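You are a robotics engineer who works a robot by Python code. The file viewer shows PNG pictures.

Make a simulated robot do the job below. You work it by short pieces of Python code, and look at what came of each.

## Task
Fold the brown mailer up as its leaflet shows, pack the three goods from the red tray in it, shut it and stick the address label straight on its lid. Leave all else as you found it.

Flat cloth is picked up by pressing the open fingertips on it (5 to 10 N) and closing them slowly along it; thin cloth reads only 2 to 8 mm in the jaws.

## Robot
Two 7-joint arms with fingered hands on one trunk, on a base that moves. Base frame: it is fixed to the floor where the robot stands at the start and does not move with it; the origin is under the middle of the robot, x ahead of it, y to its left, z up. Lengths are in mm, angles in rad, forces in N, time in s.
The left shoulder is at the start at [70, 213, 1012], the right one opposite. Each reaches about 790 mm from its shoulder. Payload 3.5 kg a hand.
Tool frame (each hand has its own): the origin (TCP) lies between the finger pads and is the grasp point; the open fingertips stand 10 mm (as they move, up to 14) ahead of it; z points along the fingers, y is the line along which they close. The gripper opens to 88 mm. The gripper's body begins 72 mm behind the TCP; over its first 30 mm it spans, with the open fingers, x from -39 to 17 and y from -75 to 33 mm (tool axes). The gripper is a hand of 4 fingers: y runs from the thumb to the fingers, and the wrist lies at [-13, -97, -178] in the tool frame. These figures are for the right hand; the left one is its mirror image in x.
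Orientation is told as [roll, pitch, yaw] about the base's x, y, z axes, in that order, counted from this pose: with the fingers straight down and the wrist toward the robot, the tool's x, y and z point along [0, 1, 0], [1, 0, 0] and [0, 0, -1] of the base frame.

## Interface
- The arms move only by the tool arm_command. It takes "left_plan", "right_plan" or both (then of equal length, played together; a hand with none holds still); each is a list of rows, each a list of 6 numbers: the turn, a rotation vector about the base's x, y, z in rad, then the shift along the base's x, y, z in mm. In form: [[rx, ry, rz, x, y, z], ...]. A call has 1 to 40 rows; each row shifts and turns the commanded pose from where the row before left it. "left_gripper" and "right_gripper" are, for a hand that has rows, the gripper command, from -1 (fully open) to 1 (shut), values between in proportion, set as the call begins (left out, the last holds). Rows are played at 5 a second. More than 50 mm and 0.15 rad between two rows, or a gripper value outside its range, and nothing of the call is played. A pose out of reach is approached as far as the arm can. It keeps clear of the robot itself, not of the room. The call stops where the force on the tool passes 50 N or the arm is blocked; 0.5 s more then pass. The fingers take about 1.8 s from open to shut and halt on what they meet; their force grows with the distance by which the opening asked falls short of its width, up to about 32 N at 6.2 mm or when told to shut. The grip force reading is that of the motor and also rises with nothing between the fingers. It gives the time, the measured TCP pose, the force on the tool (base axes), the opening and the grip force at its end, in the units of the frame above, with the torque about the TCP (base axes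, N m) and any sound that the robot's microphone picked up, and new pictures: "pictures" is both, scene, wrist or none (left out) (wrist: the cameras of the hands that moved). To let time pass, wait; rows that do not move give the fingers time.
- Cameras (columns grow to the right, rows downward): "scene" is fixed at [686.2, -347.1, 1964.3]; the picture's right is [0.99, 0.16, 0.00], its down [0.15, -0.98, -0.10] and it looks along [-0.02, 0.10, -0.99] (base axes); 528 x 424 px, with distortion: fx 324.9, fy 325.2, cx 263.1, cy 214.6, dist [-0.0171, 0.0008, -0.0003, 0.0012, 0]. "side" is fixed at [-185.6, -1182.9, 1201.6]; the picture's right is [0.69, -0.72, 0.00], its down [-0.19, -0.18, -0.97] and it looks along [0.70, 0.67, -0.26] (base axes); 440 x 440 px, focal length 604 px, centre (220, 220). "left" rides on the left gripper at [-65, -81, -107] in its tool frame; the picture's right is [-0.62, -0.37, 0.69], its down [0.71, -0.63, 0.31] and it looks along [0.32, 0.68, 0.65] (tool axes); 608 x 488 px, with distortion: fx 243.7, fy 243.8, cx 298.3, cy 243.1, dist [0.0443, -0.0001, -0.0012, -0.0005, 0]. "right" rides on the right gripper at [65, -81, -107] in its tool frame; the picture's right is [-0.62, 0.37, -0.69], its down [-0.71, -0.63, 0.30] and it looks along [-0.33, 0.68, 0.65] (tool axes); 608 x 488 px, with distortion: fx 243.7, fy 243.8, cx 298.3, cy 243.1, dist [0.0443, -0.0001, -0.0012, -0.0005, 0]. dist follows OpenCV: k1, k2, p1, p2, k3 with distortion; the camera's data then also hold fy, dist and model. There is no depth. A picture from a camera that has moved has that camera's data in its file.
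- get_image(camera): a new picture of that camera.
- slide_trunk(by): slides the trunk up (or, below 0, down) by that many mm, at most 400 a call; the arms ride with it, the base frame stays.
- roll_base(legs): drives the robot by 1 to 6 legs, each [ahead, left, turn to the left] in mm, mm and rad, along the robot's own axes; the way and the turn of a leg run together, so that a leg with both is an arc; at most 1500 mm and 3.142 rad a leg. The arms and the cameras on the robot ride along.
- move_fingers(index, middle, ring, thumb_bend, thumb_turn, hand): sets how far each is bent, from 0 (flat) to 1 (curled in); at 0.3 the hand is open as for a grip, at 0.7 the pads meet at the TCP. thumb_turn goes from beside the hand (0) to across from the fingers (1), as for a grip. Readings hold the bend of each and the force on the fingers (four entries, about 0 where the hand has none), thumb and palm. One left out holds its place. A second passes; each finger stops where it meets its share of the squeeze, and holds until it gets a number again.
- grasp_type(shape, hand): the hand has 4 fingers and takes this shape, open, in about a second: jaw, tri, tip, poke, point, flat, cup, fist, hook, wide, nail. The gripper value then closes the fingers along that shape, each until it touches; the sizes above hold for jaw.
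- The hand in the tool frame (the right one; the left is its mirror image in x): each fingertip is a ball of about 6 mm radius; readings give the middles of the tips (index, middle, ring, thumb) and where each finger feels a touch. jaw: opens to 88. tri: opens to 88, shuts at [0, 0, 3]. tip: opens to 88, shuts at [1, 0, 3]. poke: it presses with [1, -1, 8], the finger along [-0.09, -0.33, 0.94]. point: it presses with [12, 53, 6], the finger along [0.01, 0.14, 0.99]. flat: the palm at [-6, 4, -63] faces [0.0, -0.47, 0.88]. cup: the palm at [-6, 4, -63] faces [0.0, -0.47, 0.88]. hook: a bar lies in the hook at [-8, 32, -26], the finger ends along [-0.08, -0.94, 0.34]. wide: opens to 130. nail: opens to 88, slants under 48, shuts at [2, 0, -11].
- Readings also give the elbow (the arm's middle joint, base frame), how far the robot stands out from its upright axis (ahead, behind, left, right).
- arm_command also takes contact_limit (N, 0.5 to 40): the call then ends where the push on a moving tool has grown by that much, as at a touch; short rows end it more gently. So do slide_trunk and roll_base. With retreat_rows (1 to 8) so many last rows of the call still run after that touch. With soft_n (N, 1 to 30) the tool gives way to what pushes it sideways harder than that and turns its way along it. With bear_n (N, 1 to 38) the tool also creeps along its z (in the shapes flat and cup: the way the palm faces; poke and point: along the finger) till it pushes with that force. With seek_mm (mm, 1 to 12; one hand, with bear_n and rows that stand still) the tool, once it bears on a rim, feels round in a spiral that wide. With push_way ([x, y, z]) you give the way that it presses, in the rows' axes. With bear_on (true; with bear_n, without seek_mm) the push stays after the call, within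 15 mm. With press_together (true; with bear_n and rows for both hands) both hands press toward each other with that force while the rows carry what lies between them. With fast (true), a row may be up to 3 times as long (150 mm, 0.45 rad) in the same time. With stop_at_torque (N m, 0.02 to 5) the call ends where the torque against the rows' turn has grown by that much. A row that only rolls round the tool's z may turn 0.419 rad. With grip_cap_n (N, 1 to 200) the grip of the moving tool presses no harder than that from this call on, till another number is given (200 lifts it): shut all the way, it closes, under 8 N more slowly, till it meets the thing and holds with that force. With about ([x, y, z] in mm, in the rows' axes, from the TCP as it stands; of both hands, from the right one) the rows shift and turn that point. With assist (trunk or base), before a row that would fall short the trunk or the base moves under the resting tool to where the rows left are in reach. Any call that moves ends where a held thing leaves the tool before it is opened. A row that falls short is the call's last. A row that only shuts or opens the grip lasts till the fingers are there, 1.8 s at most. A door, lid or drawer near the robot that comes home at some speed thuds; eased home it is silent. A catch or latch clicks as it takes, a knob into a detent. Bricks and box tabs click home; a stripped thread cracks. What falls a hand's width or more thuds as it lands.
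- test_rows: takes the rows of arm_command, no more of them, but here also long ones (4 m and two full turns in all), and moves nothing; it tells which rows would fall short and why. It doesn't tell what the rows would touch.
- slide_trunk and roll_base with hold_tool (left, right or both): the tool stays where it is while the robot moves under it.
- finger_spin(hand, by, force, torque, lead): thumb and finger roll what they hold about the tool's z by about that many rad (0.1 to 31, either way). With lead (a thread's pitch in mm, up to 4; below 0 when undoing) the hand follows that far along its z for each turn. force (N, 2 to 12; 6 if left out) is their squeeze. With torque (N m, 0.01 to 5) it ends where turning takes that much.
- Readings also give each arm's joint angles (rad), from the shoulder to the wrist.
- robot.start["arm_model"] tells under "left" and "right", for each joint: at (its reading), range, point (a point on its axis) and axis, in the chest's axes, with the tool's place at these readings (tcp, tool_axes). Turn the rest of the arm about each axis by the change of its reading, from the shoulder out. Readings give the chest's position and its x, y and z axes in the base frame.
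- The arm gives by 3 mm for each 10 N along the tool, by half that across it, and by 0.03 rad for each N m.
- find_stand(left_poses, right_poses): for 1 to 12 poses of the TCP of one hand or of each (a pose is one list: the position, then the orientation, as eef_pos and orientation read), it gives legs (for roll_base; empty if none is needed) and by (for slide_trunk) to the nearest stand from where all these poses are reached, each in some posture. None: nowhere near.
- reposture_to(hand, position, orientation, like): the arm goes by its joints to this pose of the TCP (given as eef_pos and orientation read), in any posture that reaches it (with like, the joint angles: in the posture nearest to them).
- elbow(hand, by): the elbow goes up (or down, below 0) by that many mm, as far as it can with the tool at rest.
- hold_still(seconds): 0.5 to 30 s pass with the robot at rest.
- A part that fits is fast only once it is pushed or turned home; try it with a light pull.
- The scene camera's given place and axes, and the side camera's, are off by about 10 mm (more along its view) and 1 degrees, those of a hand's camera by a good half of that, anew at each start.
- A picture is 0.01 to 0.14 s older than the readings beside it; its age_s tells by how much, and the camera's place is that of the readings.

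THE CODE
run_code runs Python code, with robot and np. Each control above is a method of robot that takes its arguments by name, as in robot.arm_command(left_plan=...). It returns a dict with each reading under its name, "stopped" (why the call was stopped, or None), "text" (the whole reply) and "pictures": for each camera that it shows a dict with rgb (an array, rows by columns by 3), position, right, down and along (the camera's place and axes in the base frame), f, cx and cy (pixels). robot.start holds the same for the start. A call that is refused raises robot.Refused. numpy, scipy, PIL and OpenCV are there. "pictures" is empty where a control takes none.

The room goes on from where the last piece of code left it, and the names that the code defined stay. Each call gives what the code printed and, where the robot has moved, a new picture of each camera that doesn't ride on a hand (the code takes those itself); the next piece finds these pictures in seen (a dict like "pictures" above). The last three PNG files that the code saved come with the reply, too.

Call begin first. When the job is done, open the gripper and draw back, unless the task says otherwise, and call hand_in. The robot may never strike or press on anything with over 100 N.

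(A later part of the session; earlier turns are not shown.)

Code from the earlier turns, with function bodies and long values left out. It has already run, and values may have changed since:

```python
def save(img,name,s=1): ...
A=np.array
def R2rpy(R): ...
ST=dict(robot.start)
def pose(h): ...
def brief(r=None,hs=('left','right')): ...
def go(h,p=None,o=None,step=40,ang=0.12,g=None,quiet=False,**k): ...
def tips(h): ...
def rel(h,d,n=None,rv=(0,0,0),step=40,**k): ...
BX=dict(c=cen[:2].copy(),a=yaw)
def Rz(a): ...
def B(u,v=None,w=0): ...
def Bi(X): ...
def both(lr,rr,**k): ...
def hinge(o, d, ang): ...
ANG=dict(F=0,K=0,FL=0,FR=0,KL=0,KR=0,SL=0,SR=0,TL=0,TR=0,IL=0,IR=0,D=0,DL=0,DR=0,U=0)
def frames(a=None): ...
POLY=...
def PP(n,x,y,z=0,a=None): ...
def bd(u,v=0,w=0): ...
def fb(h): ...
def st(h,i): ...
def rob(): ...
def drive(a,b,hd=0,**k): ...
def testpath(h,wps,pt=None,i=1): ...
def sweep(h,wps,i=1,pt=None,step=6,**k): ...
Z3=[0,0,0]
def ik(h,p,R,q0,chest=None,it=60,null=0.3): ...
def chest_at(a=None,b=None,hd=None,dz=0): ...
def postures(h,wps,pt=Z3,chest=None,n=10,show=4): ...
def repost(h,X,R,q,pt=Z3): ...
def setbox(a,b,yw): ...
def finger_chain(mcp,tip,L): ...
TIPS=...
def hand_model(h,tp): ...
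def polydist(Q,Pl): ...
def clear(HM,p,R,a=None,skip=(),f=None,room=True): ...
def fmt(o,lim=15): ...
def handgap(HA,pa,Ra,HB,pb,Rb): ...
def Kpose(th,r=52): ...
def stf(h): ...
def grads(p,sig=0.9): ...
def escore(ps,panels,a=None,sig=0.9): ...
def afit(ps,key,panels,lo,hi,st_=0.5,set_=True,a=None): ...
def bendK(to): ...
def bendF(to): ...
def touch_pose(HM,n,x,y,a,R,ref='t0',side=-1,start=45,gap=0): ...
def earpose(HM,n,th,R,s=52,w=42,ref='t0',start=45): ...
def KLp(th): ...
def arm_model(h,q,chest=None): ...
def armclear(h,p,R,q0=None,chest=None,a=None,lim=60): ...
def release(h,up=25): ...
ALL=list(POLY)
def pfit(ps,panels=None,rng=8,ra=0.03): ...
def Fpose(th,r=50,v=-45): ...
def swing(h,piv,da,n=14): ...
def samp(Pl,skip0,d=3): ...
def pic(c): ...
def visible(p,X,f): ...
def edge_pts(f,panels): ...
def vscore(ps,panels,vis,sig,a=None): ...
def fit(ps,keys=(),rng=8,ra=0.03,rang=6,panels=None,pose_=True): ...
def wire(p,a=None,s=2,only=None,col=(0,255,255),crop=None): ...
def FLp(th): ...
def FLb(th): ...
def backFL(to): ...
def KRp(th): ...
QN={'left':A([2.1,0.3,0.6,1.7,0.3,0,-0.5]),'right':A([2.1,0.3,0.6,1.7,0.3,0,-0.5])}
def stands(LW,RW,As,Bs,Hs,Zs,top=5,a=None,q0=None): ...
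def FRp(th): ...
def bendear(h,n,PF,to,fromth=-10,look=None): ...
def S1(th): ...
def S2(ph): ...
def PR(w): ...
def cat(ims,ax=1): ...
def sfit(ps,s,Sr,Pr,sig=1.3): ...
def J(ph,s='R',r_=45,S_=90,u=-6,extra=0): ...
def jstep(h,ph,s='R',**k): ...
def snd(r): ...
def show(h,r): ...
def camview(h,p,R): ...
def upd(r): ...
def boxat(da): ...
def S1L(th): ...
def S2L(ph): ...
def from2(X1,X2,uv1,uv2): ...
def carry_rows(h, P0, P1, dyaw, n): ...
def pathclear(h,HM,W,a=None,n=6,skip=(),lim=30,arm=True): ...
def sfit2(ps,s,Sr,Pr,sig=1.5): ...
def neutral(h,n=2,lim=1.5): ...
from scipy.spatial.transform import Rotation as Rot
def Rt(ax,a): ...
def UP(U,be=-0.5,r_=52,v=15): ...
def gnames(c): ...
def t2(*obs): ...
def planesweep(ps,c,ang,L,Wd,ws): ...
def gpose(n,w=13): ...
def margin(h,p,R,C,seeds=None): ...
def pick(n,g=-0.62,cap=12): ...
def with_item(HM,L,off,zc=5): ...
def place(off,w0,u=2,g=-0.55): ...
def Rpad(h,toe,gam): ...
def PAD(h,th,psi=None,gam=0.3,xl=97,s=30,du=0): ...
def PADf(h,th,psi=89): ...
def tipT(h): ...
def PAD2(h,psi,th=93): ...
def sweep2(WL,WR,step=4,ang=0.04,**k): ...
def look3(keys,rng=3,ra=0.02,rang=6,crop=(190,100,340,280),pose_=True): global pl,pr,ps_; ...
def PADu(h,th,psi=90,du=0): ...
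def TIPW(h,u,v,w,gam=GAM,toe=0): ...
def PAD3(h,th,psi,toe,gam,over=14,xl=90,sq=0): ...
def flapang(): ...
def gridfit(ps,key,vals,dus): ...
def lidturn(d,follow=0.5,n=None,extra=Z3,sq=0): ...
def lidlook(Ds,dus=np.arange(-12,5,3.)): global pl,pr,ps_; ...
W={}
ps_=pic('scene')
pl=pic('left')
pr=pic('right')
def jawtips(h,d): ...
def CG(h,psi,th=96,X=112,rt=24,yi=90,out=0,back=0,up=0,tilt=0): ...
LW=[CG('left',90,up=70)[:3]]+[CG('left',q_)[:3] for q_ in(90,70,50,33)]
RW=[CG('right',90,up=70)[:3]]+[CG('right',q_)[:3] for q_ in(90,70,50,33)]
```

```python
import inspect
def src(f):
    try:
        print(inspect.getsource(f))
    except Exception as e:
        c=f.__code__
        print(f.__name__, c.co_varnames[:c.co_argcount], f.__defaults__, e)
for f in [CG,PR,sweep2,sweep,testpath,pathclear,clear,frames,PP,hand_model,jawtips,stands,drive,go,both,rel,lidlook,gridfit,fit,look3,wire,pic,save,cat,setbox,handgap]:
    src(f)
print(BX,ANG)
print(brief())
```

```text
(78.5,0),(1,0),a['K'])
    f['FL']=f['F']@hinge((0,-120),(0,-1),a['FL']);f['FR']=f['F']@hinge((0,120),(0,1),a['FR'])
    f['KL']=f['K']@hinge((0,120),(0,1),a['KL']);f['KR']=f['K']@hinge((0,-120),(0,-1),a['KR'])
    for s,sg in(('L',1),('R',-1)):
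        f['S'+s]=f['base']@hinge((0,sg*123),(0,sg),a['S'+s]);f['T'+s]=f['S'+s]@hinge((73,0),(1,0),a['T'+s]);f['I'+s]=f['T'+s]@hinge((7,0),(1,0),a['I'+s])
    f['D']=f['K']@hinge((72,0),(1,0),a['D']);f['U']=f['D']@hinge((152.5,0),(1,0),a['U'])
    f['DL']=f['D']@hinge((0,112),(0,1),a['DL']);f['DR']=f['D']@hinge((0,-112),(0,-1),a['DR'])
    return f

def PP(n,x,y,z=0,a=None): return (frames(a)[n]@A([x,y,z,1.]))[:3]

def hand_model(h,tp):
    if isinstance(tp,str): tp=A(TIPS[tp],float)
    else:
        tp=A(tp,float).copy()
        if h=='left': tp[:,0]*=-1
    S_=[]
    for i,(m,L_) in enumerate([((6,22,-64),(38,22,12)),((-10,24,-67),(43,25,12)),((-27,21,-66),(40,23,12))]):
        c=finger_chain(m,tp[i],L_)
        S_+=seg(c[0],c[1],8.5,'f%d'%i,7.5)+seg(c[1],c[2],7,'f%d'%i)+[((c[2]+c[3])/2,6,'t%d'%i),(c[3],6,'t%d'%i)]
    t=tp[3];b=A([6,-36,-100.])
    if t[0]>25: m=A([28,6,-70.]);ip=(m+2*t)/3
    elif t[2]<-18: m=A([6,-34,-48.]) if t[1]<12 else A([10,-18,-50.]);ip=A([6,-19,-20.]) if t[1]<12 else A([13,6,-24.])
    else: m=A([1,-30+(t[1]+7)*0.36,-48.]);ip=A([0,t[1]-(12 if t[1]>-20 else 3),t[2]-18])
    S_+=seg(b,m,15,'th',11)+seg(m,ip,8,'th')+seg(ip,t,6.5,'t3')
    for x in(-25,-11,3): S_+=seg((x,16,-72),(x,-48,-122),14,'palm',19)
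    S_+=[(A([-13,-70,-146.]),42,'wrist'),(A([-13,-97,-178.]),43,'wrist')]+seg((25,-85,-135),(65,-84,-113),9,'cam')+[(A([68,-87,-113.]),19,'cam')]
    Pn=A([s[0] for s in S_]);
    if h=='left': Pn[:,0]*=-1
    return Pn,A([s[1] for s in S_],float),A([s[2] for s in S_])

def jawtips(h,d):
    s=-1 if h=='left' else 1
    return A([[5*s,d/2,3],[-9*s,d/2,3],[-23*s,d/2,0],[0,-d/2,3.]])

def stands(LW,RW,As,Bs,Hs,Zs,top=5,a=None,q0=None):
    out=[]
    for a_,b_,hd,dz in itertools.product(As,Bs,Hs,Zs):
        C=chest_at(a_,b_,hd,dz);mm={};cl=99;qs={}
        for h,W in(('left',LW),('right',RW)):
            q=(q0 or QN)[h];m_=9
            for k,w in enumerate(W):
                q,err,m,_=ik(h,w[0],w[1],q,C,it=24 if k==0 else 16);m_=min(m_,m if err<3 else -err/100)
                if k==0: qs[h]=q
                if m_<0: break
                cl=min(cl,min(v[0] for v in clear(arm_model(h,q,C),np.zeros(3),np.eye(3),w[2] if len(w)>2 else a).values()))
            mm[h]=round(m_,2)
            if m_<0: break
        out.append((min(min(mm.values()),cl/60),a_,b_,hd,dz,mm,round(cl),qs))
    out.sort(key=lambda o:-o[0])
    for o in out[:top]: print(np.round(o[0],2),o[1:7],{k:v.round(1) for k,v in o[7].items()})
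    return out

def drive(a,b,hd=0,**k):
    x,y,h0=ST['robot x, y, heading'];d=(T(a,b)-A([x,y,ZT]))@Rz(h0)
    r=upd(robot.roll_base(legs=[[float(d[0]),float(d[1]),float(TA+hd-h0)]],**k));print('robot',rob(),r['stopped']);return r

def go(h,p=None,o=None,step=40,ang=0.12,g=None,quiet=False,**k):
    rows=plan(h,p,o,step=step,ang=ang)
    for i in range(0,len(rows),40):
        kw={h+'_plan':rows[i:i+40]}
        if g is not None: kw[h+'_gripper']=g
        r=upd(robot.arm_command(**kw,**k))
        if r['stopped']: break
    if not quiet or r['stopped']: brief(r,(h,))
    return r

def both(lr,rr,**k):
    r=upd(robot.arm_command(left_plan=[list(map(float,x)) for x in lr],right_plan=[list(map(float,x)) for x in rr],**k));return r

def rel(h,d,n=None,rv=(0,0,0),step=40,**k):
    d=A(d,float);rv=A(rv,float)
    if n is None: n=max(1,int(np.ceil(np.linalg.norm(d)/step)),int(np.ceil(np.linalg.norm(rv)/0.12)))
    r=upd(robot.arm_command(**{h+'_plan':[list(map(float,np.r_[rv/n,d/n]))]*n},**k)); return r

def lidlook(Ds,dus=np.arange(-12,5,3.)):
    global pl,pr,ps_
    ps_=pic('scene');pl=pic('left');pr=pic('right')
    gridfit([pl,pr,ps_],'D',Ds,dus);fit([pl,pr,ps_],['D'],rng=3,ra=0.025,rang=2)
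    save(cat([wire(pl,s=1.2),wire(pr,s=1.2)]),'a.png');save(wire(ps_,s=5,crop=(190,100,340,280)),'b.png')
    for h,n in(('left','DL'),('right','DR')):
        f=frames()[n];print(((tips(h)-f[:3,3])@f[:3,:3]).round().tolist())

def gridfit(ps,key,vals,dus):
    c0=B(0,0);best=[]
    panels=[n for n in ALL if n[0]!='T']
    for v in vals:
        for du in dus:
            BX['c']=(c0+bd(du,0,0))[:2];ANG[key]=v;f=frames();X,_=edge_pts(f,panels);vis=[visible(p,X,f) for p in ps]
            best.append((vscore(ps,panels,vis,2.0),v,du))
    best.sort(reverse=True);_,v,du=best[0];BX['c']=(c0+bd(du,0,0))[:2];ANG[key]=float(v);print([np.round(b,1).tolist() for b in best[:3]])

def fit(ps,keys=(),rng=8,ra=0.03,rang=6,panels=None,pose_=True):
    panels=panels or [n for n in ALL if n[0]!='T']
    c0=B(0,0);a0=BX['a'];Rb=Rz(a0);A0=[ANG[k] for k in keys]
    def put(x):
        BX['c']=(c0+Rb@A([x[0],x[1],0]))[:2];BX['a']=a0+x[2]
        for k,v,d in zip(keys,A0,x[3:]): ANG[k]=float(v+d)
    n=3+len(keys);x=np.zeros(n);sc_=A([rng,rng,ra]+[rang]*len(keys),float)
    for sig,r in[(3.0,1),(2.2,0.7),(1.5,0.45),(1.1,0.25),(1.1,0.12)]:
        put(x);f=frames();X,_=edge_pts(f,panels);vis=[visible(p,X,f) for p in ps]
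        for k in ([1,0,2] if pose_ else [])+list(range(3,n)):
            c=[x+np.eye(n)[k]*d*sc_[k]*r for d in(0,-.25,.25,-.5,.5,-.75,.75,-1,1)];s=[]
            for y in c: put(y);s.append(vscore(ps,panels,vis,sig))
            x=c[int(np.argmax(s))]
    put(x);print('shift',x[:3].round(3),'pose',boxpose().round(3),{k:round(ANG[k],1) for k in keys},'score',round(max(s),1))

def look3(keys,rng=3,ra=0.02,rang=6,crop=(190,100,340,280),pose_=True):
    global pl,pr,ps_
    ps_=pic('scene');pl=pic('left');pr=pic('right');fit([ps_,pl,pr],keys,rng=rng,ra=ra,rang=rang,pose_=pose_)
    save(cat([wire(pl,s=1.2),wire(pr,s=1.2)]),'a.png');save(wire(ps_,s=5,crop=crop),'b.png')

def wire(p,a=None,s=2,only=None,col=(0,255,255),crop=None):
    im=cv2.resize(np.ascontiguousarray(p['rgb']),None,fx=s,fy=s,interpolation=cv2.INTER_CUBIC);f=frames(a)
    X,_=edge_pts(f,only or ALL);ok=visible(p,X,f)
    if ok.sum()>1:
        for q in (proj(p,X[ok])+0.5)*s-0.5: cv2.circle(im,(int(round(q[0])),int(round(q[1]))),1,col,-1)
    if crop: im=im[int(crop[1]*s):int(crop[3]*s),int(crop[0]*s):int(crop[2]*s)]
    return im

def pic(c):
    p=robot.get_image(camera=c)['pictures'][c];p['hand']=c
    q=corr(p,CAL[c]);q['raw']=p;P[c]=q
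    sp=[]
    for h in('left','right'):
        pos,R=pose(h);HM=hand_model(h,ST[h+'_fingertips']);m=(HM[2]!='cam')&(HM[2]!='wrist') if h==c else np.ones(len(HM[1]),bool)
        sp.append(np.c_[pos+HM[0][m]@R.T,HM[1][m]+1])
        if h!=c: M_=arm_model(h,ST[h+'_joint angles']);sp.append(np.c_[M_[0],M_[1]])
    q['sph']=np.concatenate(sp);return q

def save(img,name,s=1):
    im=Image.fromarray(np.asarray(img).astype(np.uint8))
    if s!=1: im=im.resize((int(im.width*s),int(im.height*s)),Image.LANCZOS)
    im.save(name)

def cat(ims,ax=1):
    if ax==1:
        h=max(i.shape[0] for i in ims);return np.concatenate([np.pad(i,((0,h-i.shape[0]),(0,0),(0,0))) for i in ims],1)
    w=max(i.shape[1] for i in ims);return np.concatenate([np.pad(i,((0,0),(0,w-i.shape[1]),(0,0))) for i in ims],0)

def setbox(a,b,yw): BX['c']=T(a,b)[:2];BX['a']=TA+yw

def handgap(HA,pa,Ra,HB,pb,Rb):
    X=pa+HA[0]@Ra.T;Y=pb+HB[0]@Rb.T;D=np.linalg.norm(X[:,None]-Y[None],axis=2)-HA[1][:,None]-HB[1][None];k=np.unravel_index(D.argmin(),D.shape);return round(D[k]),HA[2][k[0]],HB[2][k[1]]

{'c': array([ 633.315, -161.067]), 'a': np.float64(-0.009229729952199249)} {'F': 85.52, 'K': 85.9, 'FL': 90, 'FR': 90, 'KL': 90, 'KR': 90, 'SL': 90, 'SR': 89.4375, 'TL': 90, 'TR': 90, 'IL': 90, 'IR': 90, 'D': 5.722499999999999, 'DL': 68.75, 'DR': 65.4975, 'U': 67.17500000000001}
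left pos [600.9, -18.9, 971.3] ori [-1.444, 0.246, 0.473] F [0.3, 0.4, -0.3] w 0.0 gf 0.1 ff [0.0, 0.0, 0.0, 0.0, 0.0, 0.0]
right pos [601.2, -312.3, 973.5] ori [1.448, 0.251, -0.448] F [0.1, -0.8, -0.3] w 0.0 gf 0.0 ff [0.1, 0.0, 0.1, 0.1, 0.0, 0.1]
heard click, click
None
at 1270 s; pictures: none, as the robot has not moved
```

```python
ps_=pic('scene');pl=pic('left');pr=pic('right');sd=pic('side')
save(cat([pl['rgb'],pr['rgb']]),'a.png',1.25);save(cat([ps_['rgb'],sd['rgb']]),'b.png',1.6);save(wire(ps_,s=5,crop=(190,100,340,280)),'c.png')
print(POLY); print(ALL)
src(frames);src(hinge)
```

```text
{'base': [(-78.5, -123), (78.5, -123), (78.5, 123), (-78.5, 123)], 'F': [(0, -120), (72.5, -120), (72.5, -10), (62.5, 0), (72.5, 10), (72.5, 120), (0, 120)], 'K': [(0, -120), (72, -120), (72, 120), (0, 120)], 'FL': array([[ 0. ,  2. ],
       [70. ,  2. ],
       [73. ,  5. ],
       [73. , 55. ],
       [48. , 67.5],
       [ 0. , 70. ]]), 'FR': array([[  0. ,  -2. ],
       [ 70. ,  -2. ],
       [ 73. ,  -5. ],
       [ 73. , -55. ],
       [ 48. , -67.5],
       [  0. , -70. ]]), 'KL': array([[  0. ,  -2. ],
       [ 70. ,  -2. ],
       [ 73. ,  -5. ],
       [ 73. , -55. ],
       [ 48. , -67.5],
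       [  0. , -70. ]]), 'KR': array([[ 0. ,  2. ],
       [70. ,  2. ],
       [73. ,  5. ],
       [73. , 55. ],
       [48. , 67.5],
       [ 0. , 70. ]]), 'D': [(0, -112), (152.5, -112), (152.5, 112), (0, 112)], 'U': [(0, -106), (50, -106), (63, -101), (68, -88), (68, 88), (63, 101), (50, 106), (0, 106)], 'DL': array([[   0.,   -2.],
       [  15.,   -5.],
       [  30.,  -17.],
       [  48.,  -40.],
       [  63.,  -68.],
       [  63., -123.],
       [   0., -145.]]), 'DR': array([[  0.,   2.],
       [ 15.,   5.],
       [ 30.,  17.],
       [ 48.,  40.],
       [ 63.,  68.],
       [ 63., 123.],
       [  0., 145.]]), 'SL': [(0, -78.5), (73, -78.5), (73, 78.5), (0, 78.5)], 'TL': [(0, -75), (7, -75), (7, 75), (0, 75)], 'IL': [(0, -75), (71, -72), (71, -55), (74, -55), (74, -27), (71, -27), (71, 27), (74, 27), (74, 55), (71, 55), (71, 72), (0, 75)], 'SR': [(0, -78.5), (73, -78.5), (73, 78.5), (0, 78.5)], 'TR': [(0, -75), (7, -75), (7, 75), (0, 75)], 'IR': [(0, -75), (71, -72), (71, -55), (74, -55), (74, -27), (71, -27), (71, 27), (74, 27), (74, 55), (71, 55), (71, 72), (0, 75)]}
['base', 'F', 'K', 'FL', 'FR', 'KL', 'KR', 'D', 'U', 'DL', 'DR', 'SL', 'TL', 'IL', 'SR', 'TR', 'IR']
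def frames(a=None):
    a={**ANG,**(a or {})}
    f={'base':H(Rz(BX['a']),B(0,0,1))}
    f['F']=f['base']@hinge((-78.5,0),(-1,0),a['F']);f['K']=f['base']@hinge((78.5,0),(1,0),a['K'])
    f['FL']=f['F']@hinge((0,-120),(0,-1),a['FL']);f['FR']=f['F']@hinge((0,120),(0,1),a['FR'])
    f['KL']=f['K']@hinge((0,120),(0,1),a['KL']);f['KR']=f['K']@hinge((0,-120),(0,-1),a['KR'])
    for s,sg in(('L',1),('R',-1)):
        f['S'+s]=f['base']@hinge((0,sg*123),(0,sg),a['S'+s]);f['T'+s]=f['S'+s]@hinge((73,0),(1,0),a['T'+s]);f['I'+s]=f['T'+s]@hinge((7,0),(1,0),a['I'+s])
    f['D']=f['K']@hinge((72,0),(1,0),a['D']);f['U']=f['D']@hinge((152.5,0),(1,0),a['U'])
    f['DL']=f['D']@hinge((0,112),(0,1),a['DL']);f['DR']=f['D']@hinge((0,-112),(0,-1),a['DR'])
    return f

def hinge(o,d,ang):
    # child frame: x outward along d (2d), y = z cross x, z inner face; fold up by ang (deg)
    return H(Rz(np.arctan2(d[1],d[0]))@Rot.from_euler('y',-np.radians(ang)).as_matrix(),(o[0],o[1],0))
at 1270 s; pictures: a.png, b.png, c.png
```

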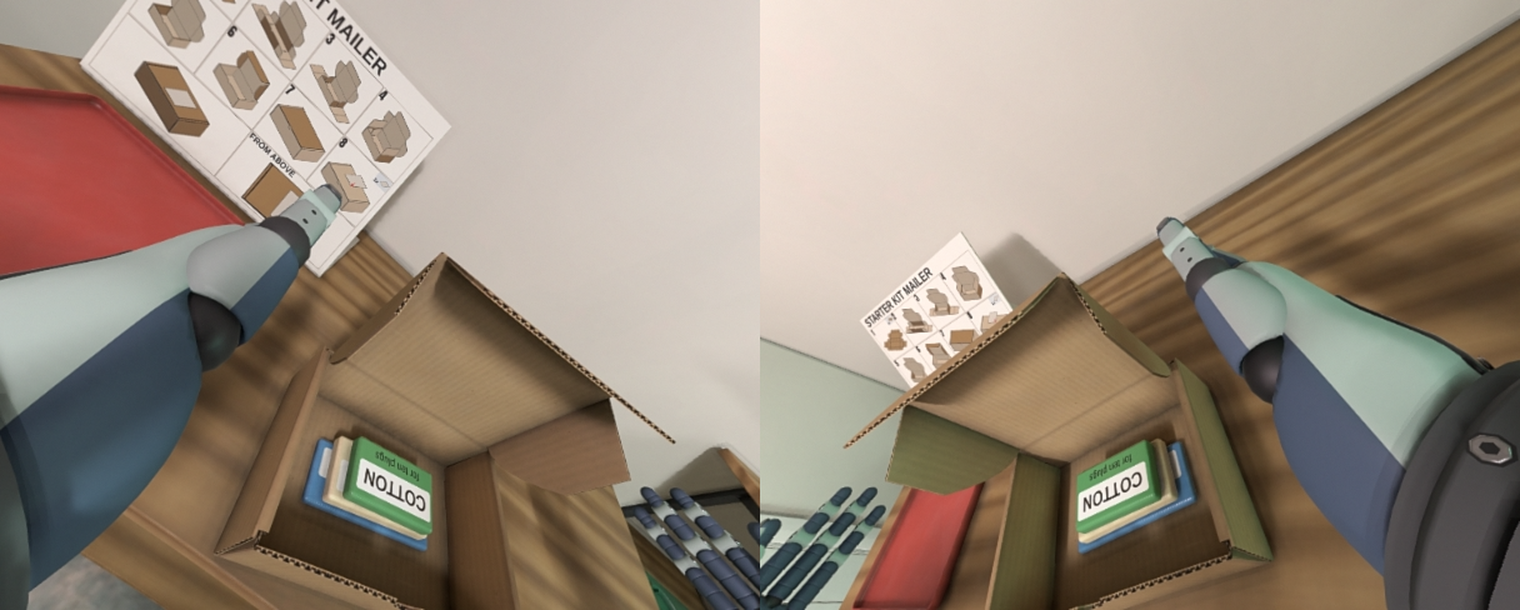

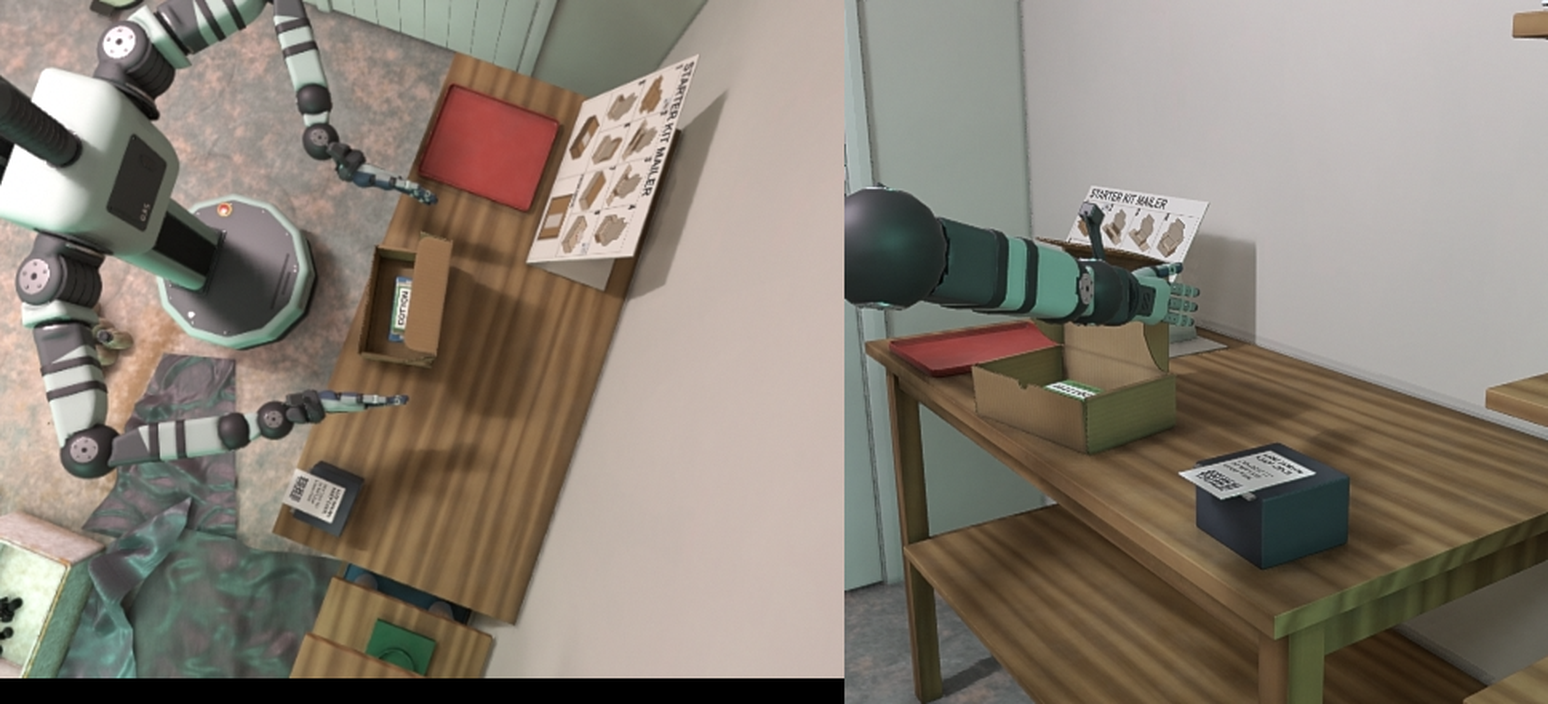

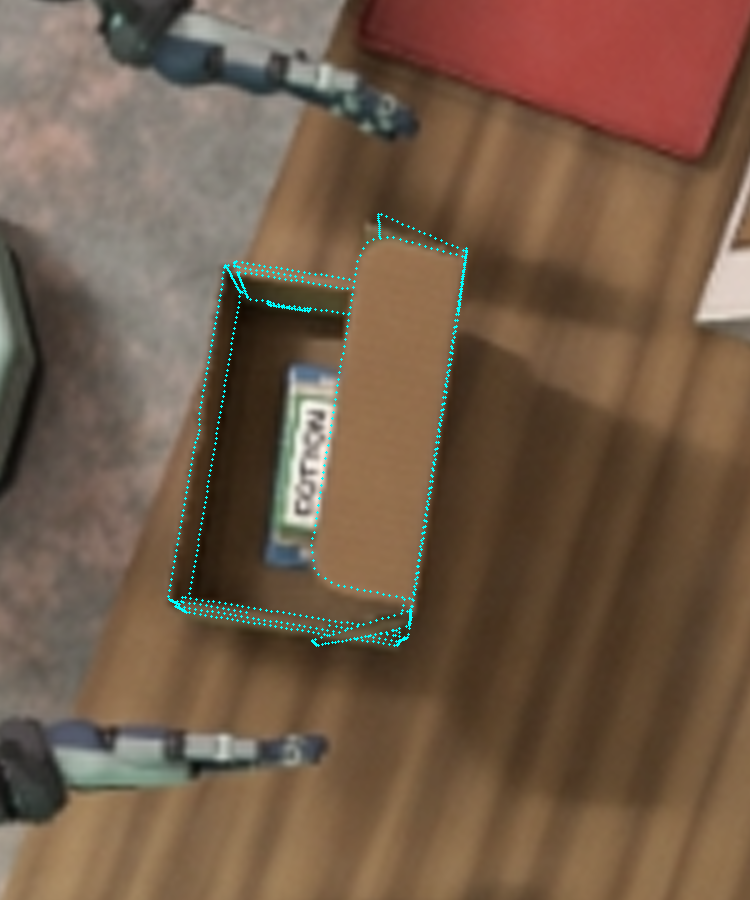

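```python
for h in('left','right'):
    for psi in(88,70,50,33):
        p,R,a,d=CG(h,psi)
        HM=hand_model(h,jawtips(h,d))
        print(h,psi,Bi(p).round(),'d',round(d,1),'wrist',Bi(p+R@A([13 if h=='left' else -13,-97,-178])).round(),fmt(clear(HM,p,R,{**a,'U':67}),14))
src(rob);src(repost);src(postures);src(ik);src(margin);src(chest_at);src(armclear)
print(ST['left_joint angles'],ST['right_joint angles'],QN)
print({k:v for k,v in ST.items() if 'chest' in k or 'trunk' in k})
```

```text
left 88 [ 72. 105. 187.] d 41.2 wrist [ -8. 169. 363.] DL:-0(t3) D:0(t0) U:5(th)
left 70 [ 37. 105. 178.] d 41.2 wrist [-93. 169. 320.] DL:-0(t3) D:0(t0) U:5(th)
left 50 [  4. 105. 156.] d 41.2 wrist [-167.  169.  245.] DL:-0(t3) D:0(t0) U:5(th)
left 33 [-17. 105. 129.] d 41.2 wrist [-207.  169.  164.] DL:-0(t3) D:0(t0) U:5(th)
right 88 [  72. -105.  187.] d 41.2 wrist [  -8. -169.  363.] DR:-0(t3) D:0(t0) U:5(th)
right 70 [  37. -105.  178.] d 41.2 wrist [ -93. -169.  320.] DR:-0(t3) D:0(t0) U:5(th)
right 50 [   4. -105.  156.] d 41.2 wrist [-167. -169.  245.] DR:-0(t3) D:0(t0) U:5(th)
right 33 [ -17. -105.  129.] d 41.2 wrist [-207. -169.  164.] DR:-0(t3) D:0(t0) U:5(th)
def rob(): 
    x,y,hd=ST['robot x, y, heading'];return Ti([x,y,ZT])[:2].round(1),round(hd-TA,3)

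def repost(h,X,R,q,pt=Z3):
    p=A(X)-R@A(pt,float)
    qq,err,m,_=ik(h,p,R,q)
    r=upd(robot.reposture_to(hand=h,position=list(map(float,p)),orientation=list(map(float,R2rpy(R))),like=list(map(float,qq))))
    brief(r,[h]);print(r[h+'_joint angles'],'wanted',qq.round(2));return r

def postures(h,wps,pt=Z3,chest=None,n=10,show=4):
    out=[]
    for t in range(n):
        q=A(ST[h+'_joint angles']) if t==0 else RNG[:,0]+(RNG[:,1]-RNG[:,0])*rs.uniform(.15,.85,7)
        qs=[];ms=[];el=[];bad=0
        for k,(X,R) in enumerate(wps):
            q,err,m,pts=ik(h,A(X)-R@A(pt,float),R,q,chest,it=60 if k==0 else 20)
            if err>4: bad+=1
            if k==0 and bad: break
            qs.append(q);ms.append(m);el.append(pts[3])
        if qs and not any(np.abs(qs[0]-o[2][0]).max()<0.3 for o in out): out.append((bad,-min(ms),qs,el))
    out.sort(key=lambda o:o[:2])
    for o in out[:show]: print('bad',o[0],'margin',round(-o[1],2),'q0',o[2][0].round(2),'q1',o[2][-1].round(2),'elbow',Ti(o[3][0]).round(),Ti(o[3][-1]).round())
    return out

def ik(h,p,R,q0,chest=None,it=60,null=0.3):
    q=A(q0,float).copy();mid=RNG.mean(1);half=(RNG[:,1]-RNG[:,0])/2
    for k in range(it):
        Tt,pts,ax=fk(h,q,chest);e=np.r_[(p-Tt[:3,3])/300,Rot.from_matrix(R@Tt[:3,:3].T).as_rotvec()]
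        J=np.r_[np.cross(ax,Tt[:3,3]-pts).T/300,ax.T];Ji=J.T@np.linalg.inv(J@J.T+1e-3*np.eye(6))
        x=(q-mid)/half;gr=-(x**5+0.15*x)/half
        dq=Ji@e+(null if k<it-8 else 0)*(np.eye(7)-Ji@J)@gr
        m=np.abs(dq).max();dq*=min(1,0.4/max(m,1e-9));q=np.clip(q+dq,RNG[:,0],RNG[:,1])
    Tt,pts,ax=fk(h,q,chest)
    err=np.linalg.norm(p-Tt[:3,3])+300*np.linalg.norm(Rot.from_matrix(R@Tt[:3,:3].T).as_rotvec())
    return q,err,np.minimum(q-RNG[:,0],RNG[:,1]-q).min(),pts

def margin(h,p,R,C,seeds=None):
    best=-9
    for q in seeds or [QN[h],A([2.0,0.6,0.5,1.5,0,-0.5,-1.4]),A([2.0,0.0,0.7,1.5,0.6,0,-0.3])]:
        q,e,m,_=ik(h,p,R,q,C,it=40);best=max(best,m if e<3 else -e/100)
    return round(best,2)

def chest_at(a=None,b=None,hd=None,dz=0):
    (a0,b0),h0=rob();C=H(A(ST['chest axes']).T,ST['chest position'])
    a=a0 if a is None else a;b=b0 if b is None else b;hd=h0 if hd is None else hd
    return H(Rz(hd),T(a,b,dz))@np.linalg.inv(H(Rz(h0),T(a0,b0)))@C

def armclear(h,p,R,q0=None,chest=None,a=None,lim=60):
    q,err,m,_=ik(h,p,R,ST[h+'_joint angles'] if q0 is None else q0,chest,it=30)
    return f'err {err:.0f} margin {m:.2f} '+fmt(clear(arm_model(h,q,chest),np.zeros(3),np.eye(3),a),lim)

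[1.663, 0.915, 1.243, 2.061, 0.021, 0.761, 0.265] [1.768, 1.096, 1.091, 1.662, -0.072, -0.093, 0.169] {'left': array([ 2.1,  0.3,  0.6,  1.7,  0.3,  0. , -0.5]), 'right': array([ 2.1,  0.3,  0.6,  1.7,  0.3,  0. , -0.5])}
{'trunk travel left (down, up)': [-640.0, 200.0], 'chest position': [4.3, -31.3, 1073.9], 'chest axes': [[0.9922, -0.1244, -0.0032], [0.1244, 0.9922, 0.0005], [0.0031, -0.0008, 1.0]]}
at 1270 s; pictures: none, as the robot has not moved
```

```python
r=both([np.r_[0,0,0,bd(-10,8,25)]]*3,[np.r_[0,0,0,bd(-10,-8,25)]]*3);brief(r)
drive(-490,-30,0.08)
for h in('left','right'):
    r=upd(robot.grasp_type(shape='jaw',hand=h))
brief(r)
WPRE={}
for h in('left','right'):
    print(Bi(tips(h)).round().tolist())
    p,R,a,d=CG(h,88,out=40,back=5,up=80)
    WPRE[h]=(p,R)
    pathclear(h,hand_model(h,'jaw') if 'jaw' in TIPS else hand_model(h,jawtips(h,100)),[(p,R)])
    testpath(h,[(p,R)]+[PR(CG(h,s)) for s in(88,70,50,33,25)],pt=Z3)
```

```text
left pos [570.9, 6.1, 1046.8] ori [-1.444, 0.246, 0.473] F [-0.1, 0.4, 0.0] w 0.0 gf 0.1 ff [0.0, 0.1, 0.0, 0.0, 0.0, 0.1]
right pos [571.2, -337.5, 1052.8] ori [1.448, 0.251, -0.448] F [-0.3, 1.0, -0.7] w 0.0 gf 0.1 ff [0.1, 0.0, 0.0, 0.1, 0.0, 0.0]
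robot (array([-493.4,  -30.1]), np.float64(0.081)) None
left pos [617.8, -5.1, 1047.3] ori [-1.443, 0.246, 0.471] F [-0.6, -0.1, 0.0] w 80.8 gf 0.0 ff [0.1, 0.0, 0.1, 0.1, 0.1, 0.0]
right pos [617.6, -349.7, 1051.9] ori [1.448, 0.249, -0.45] F [0.1, 0.3, 0.4] w 81.7 gf 0.0 ff [0.0, 0.0, 0.0, 0.0, 0.0, 0.0]
[[28.0, 176.0, 280.0], [26.0, 174.0, 267.0], [21.0, 178.0, 253.0], [-60.0, 132.0, 300.0]]
0 [ 74. 145. 268.]  | err 0 m 0.43
left every row is in reach
[[32.0, -208.0, 284.0], [30.0, -207.0, 271.0], [28.0, -214.0, 256.0], [-49.0, -167.0, 313.0]]
0 [  74. -145.  268.]  | err 0 m 0.68
right every row is in reach
at 1276 s; pictures: scene, side
```

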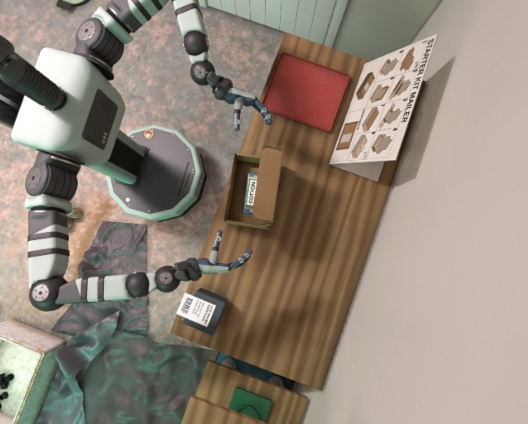

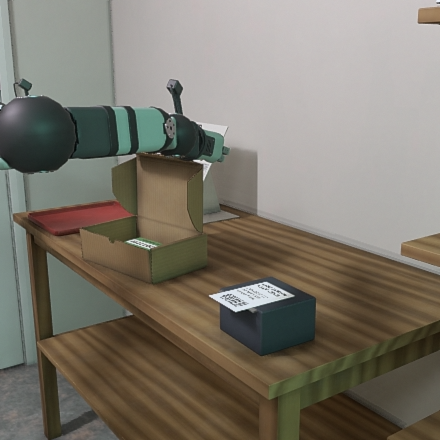

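```python
HJ=hand_model('left',jawtips('left',100));HJr=hand_model('right',jawtips('right',100))
print(handgap(HJ,*WPRE['left'],HJr,*WPRE['right']))
r=sweep2([WPRE['left']],[WPRE['right']],step=25,ang=0.1,left_gripper=0.35,right_gripper=0.35);brief(r)
for h in('left','right'):
    print(A(ST[h+'_fingertips']).round(1).tolist(),ST[h+'_joint angles'])
ps_=pic('scene');pl=pic('left');pr=pic('right')
fit([ps_,pl,pr],['D','DL','DR','U'],rng=3,ra=0.02,rang=5)
save(cat([wire(pl,s=1.2),wire(pr,s=1.2)]),'a.png');save(wire(ps_,s=5,crop=(190,100,340,280)),'b.png')
```

```text
(216, np.str_('t0'), np.str_('t0'))
left pos [710.7, -16.9, 1025.4] ori [0.017, -0.03, -0.586] F [0.1, -0.1, -0.2] w 28.6 gf 0.1 ff [0.0, 0.0, 0.1, 0.0, 0.0, 0.0]
right pos [708.3, -308.2, 1027.2] ori [-0.019, -0.026, 0.571] F [0.4, 0.9, 0.1] w 29.2 gf 0.2 ff [0.1, 0.0, 0.1, 0.0, 0.0, 0.1]
[[-5.3, 20.7, 4.0], [8.9, 20.2, 3.1], [24.2, 20.5, 0.7], [-0.5, -21.4, 3.1]] [2.22, 0.307, 0.949, 1.168, 0.766, -0.4, -0.948]
[[5.9, 20.0, 3.3], [-9.3, 21.3, 2.8], [-23.5, 20.1, 0.2], [0.3, -20.4, 2.0]] [2.194, 0.276, 0.506, 0.876, 0.202, -0.85, -0.949]
shift [ 2.25  -3.098  0.005] pose [105.838 -32.812   0.2  ] {'D': 5.7, 'DL': 78.7, 'DR': 74.8, 'U': 69.7} score 175.8
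at 1283 s; pictures: scene, side, a.png, b.png
```

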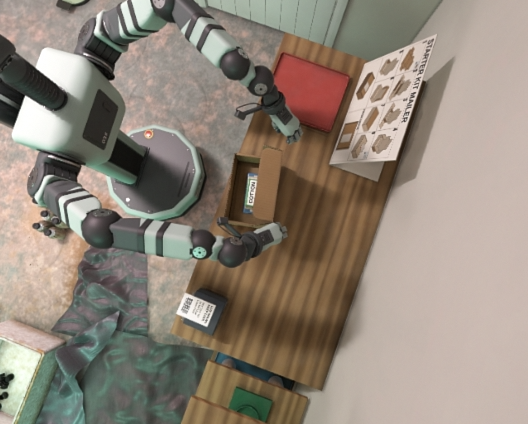

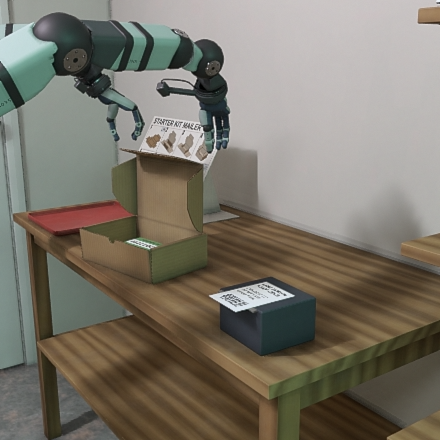

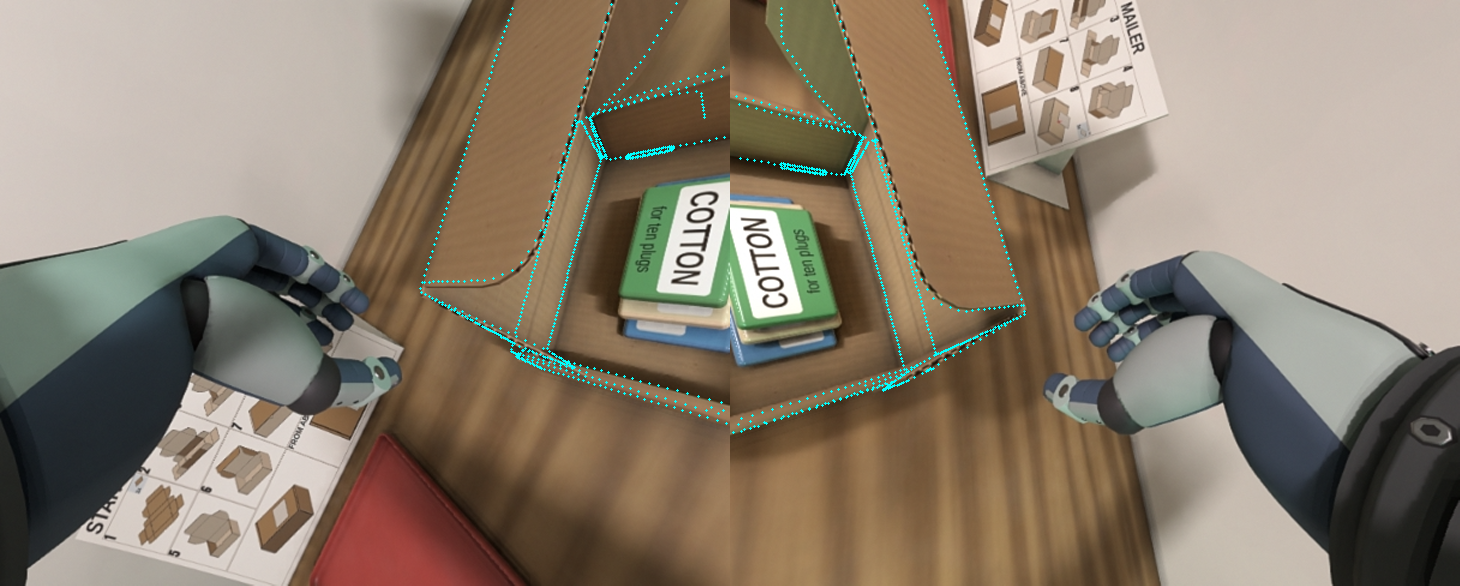

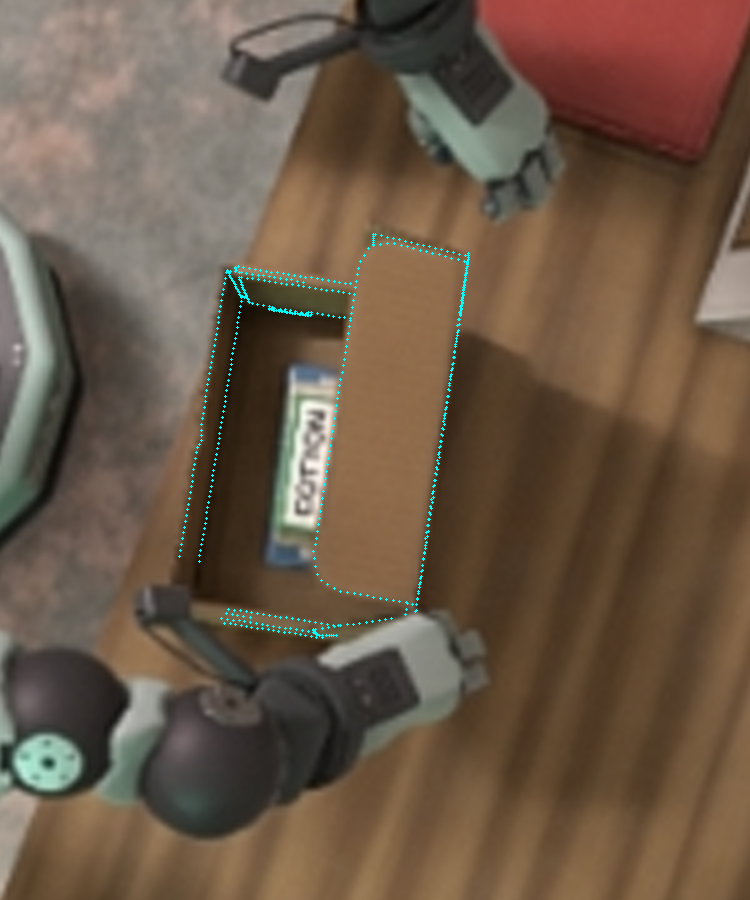

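```python
psi0=180-ANG['K']-ANG['D'];print(psi0)
HC={h:hand_model(h,ST[h+'_fingertips']) for h in('left','right')}
WD={}
for h in('left','right'):
    WD[h]=[PR(CG(h,psi0,out=20,back=6,up=70)),PR(CG(h,psi0,out=20,back=6,up=0))]
    pathclear(h,HC[h],WD[h],n=8)
    print('final',fmt(clear(HC[h],*PR(CG(h,psi0)),{'DL':96,'DR':96})))
```

```text
88.3775
0 [ 77. 125. 258.] D:24(t0) U:25(t0) | err 0 m 0.61
1 [ 79. 125. 188.] D:6(t0) DL:6(t0) U:7(t0) | err 0 m 0.61
final DL:-0(t3) D:0(t0) U:5(f0)
0 [  77. -125.  258.] D:25(t0) U:25(t0) | err 0 m 0.64
1 [  79. -125.  188.] D:5(t0) DR:5(t0) U:6(t0) | err 0 m 0.64
final D:-1(t0) DR:-1(t3) U:5(f0)
at 1283 s; pictures: none, as the robot has not moved
```

```python
r=sweep2(WD['left'],WD['right'],step=8,contact_limit=3);brief(r)
ps_=pic('scene');pl=pic('left');pr=pic('right')
fit([ps_,pl,pr],['D','DL','DR','U'],rng=2,ra=0.01,rang=3)
save(cat([wire(pl,s=1.2),wire(pr,s=1.2)]),'a.png')
for h,n in(('left','DL'),('right','DR')):
    for m in (n,'D'):
        f=frames()[m];print(h,m,((tips(h)-f[:3,3])@f[:3,:3]).round().tolist())
```

```text
left pos [713.0, -39.9, 947.1] ori [0.016, -0.028, -0.577] F [-0.3, 0.4, -0.1] w 28.6 gf 0.0 ff [0.0, 0.0, 0.1, 0.0, 0.0, 0.1]
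right pos [712.2, -289.8, 945.7] ori [-0.018, -0.026, 0.57] F [-0.4, -0.9, -0.5] w 29.2 gf 0.1 ff [0.0, 0.0, 0.0, 0.1, 0.0, 0.1]
shift [-1.78   1.6    0.006] pose [103.776 -31.597   0.205] {'D': 5.9, 'DL': 76.0, 'DR': 73.6, 'U': 69.2} score 157.8
left DL [[-15.0, -111.0, 2.0], [-19.0, -112.0, -12.0], [-24.0, -114.0, -26.0], [24.0, -112.0, -17.0]]
left D [[111.0, 107.0, -14.0], [112.0, 119.0, -21.0], [114.0, 132.0, -30.0], [112.0, 134.0, 19.0]]
right DR [[-11.0, 110.0, -3.0], [-17.0, 111.0, -17.0], [-20.0, 113.0, -31.0], [26.0, 112.0, -20.0]]
right D [[110.0, -112.0, -12.0], [111.0, -124.0, -21.0], [113.0, -136.0, -28.0], [112.0, -138.0, 19.0]]
at 1287 s; pictures: scene, side, a.png
```

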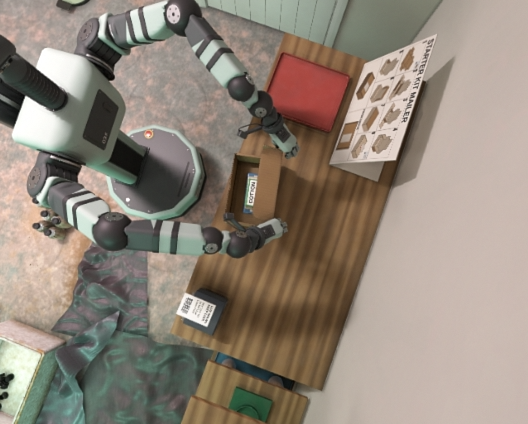

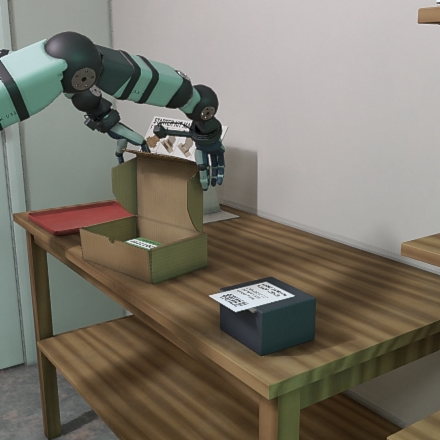

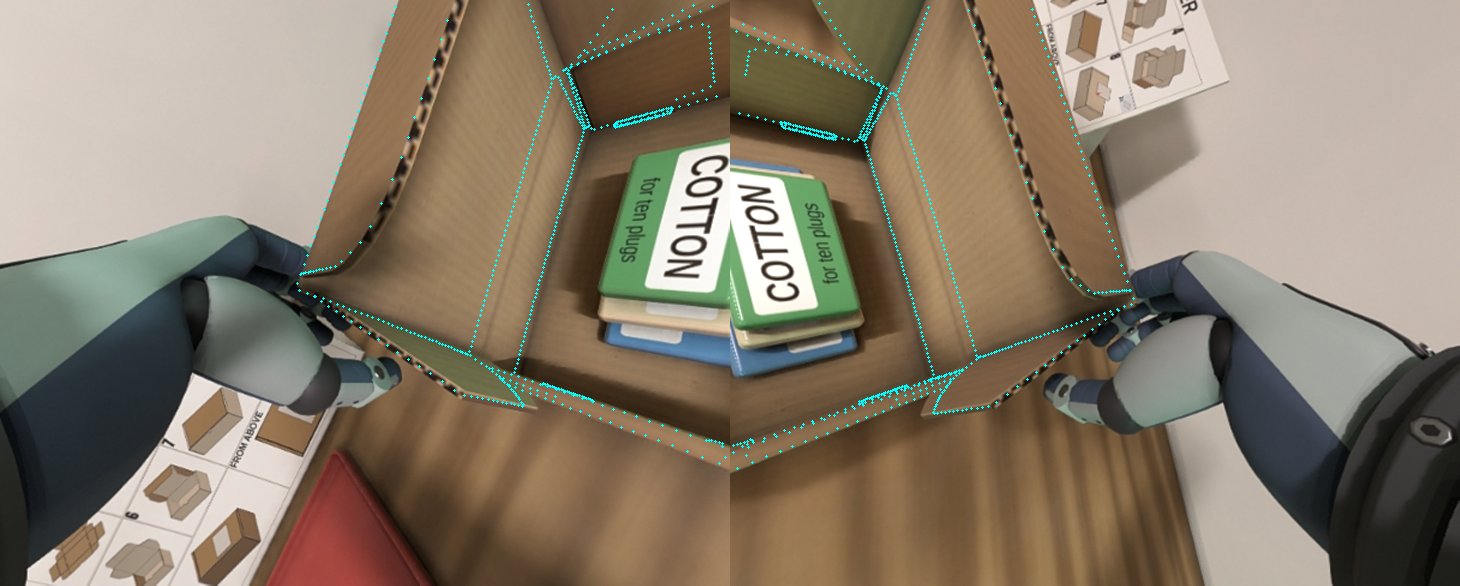

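```python
psi0=180-ANG['K']-ANG['D']
def cginfo():
    for h,n in(('left','DL'),('right','DR')):
        f=frames()['D'];print(h,((tips(h)-f[:3,3])@f[:3,:3]).round(1)[[0,3]].tolist(),'F',fb(h),'ff',ST[h+'_finger forces'])
def cglook(keys=('D','DL','DR'),rng=2,ra=0.01,rang=5,name='a.png'):
    global pl,pr,ps_
    ps_=pic('scene');pl=pic('left');pr=pic('right')
    fit([ps_,pl,pr],list(keys),rng=rng,ra=ra,rang=rang)
    save(cat([wire(pl,s=1.3),wire(pr,s=1.3)]),name);cginfo()
r=sweep2([PR(CG('left',psi0,out=6,back=2)),PR(CG('left',psi0,out=1,back=1))],[PR(CG('right',psi0,out=6,back=2)),PR(CG('right',psi0,out=1,back=1))],step=2,contact_limit=8);brief(r)
ANG['DL']=ANG['DR']=92
cglook()
```

```text
left pos [708.9, -53.9, 947.2] ori [0.022, -0.021, -0.577] F [-1.0, 1.7, 0.6] w 28.8 gf 0.1 ff [0.0, 0.0, 0.1, 0.0, 1.7, 0.0]
right pos [707.9, -268.4, 948.9] ori [-0.018, -0.027, 0.578] F [0.6, -1.9, 0.1] w 29.3 gf 0.0 ff [0.0, 0.1, 0.1, 0.0, 2.0, 0.0]
shift [ 2.49   1.085 -0.009] pose [105.992 -30.027   0.196] {'D': 6.8, 'DL': 93.0, 'DR': 91.6} score 149.5
left [[110.9, 92.6, -8.2], [113.0, 120.3, 24.5]] F [-1.   1.7  0.6] ff [0.0, 0.0, 0.1, 0.0, 1.7, 0.0]
right [[113.5, -90.4, -7.8], [114.2, -120.0, 23.8]] F [ 0.6 -1.9  0.1] ff [0.0, 0.1, 0.1, 0.0, 2.0, 0.0]
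at 1290 s; pictures: scene, side, a.png
```

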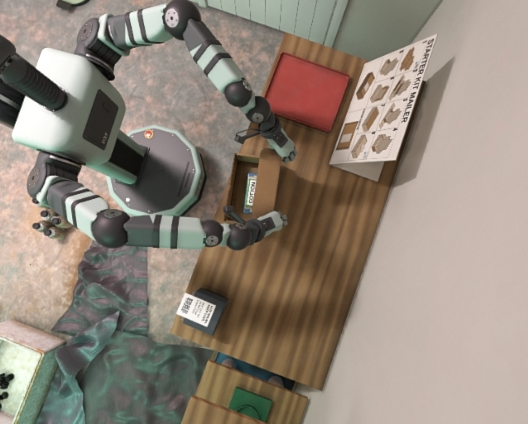

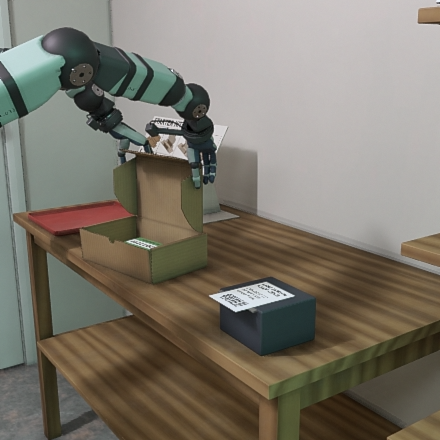

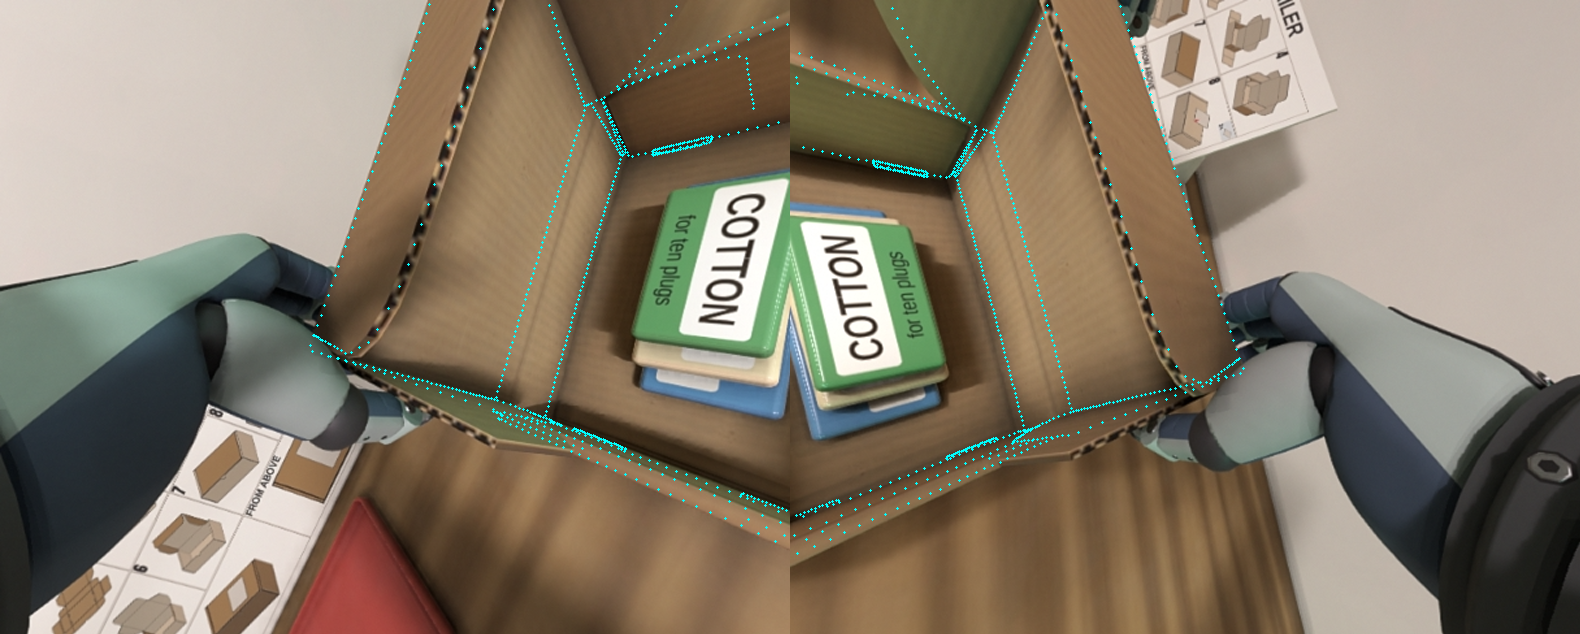

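```python
def cgto(p0,p1,dp=3,out=0,back=0,**k):
    n=max(1,int(np.ceil(abs(p1-p0)/dp)));S=np.linspace(p0,p1,n+1)[1:]
    r=sweep2([PR(CG('left',s,out=out,back=back)) for s in S],[PR(CG('right',s,out=out,back=back)) for s in S],step=3.5,**k)
    ANG['D']=180-ANG['K']-p1
    return r
psi0=180-ANG['K']-ANG['D']
r=cgto(psi0,70,contact_limit=8);brief(r)
cglook(rng=4,rang=4);print('psi',180-ANG['K']-ANG['D'])
```

```text
left pos [673.4, -57.9, 939.1] ori [0.192, -0.295, -0.618] F [0.7, 3.2, 1.7] w 27.6 gf 0.1 ff [0.0, 0.0, 0.1, 0.0, 3.1, 0.0]
right pos [672.2, -267.0, 937.2] ori [-0.183, -0.29, 0.598] F [-0.8, -3.1, 1.8] w 29.2 gf 0.0 ff [0.1, 0.1, 0.0, 0.0, 3.7, 0.0]
shift [-5.68 -0.25  0.  ] pose [100.47  -31.378   0.197] {'D': 22.1, 'DL': 94.4, 'DR': 92.6} score 136.3
left [[111.0, 88.3, -8.0], [111.6, 116.3, 23.8]] F [0.7 3.2 1.7] ff [0.0, 0.0, 0.1, 0.0, 3.1, 0.0]
right [[109.7, -89.1, -6.8], [108.9, -117.2, 25.3]] F [-0.8 -3.1  1.8] ff [0.1, 0.1, 0.0, 0.0, 3.7, 0.0]
psi 71.99
at 1293 s; pictures: scene, side, a.png
```

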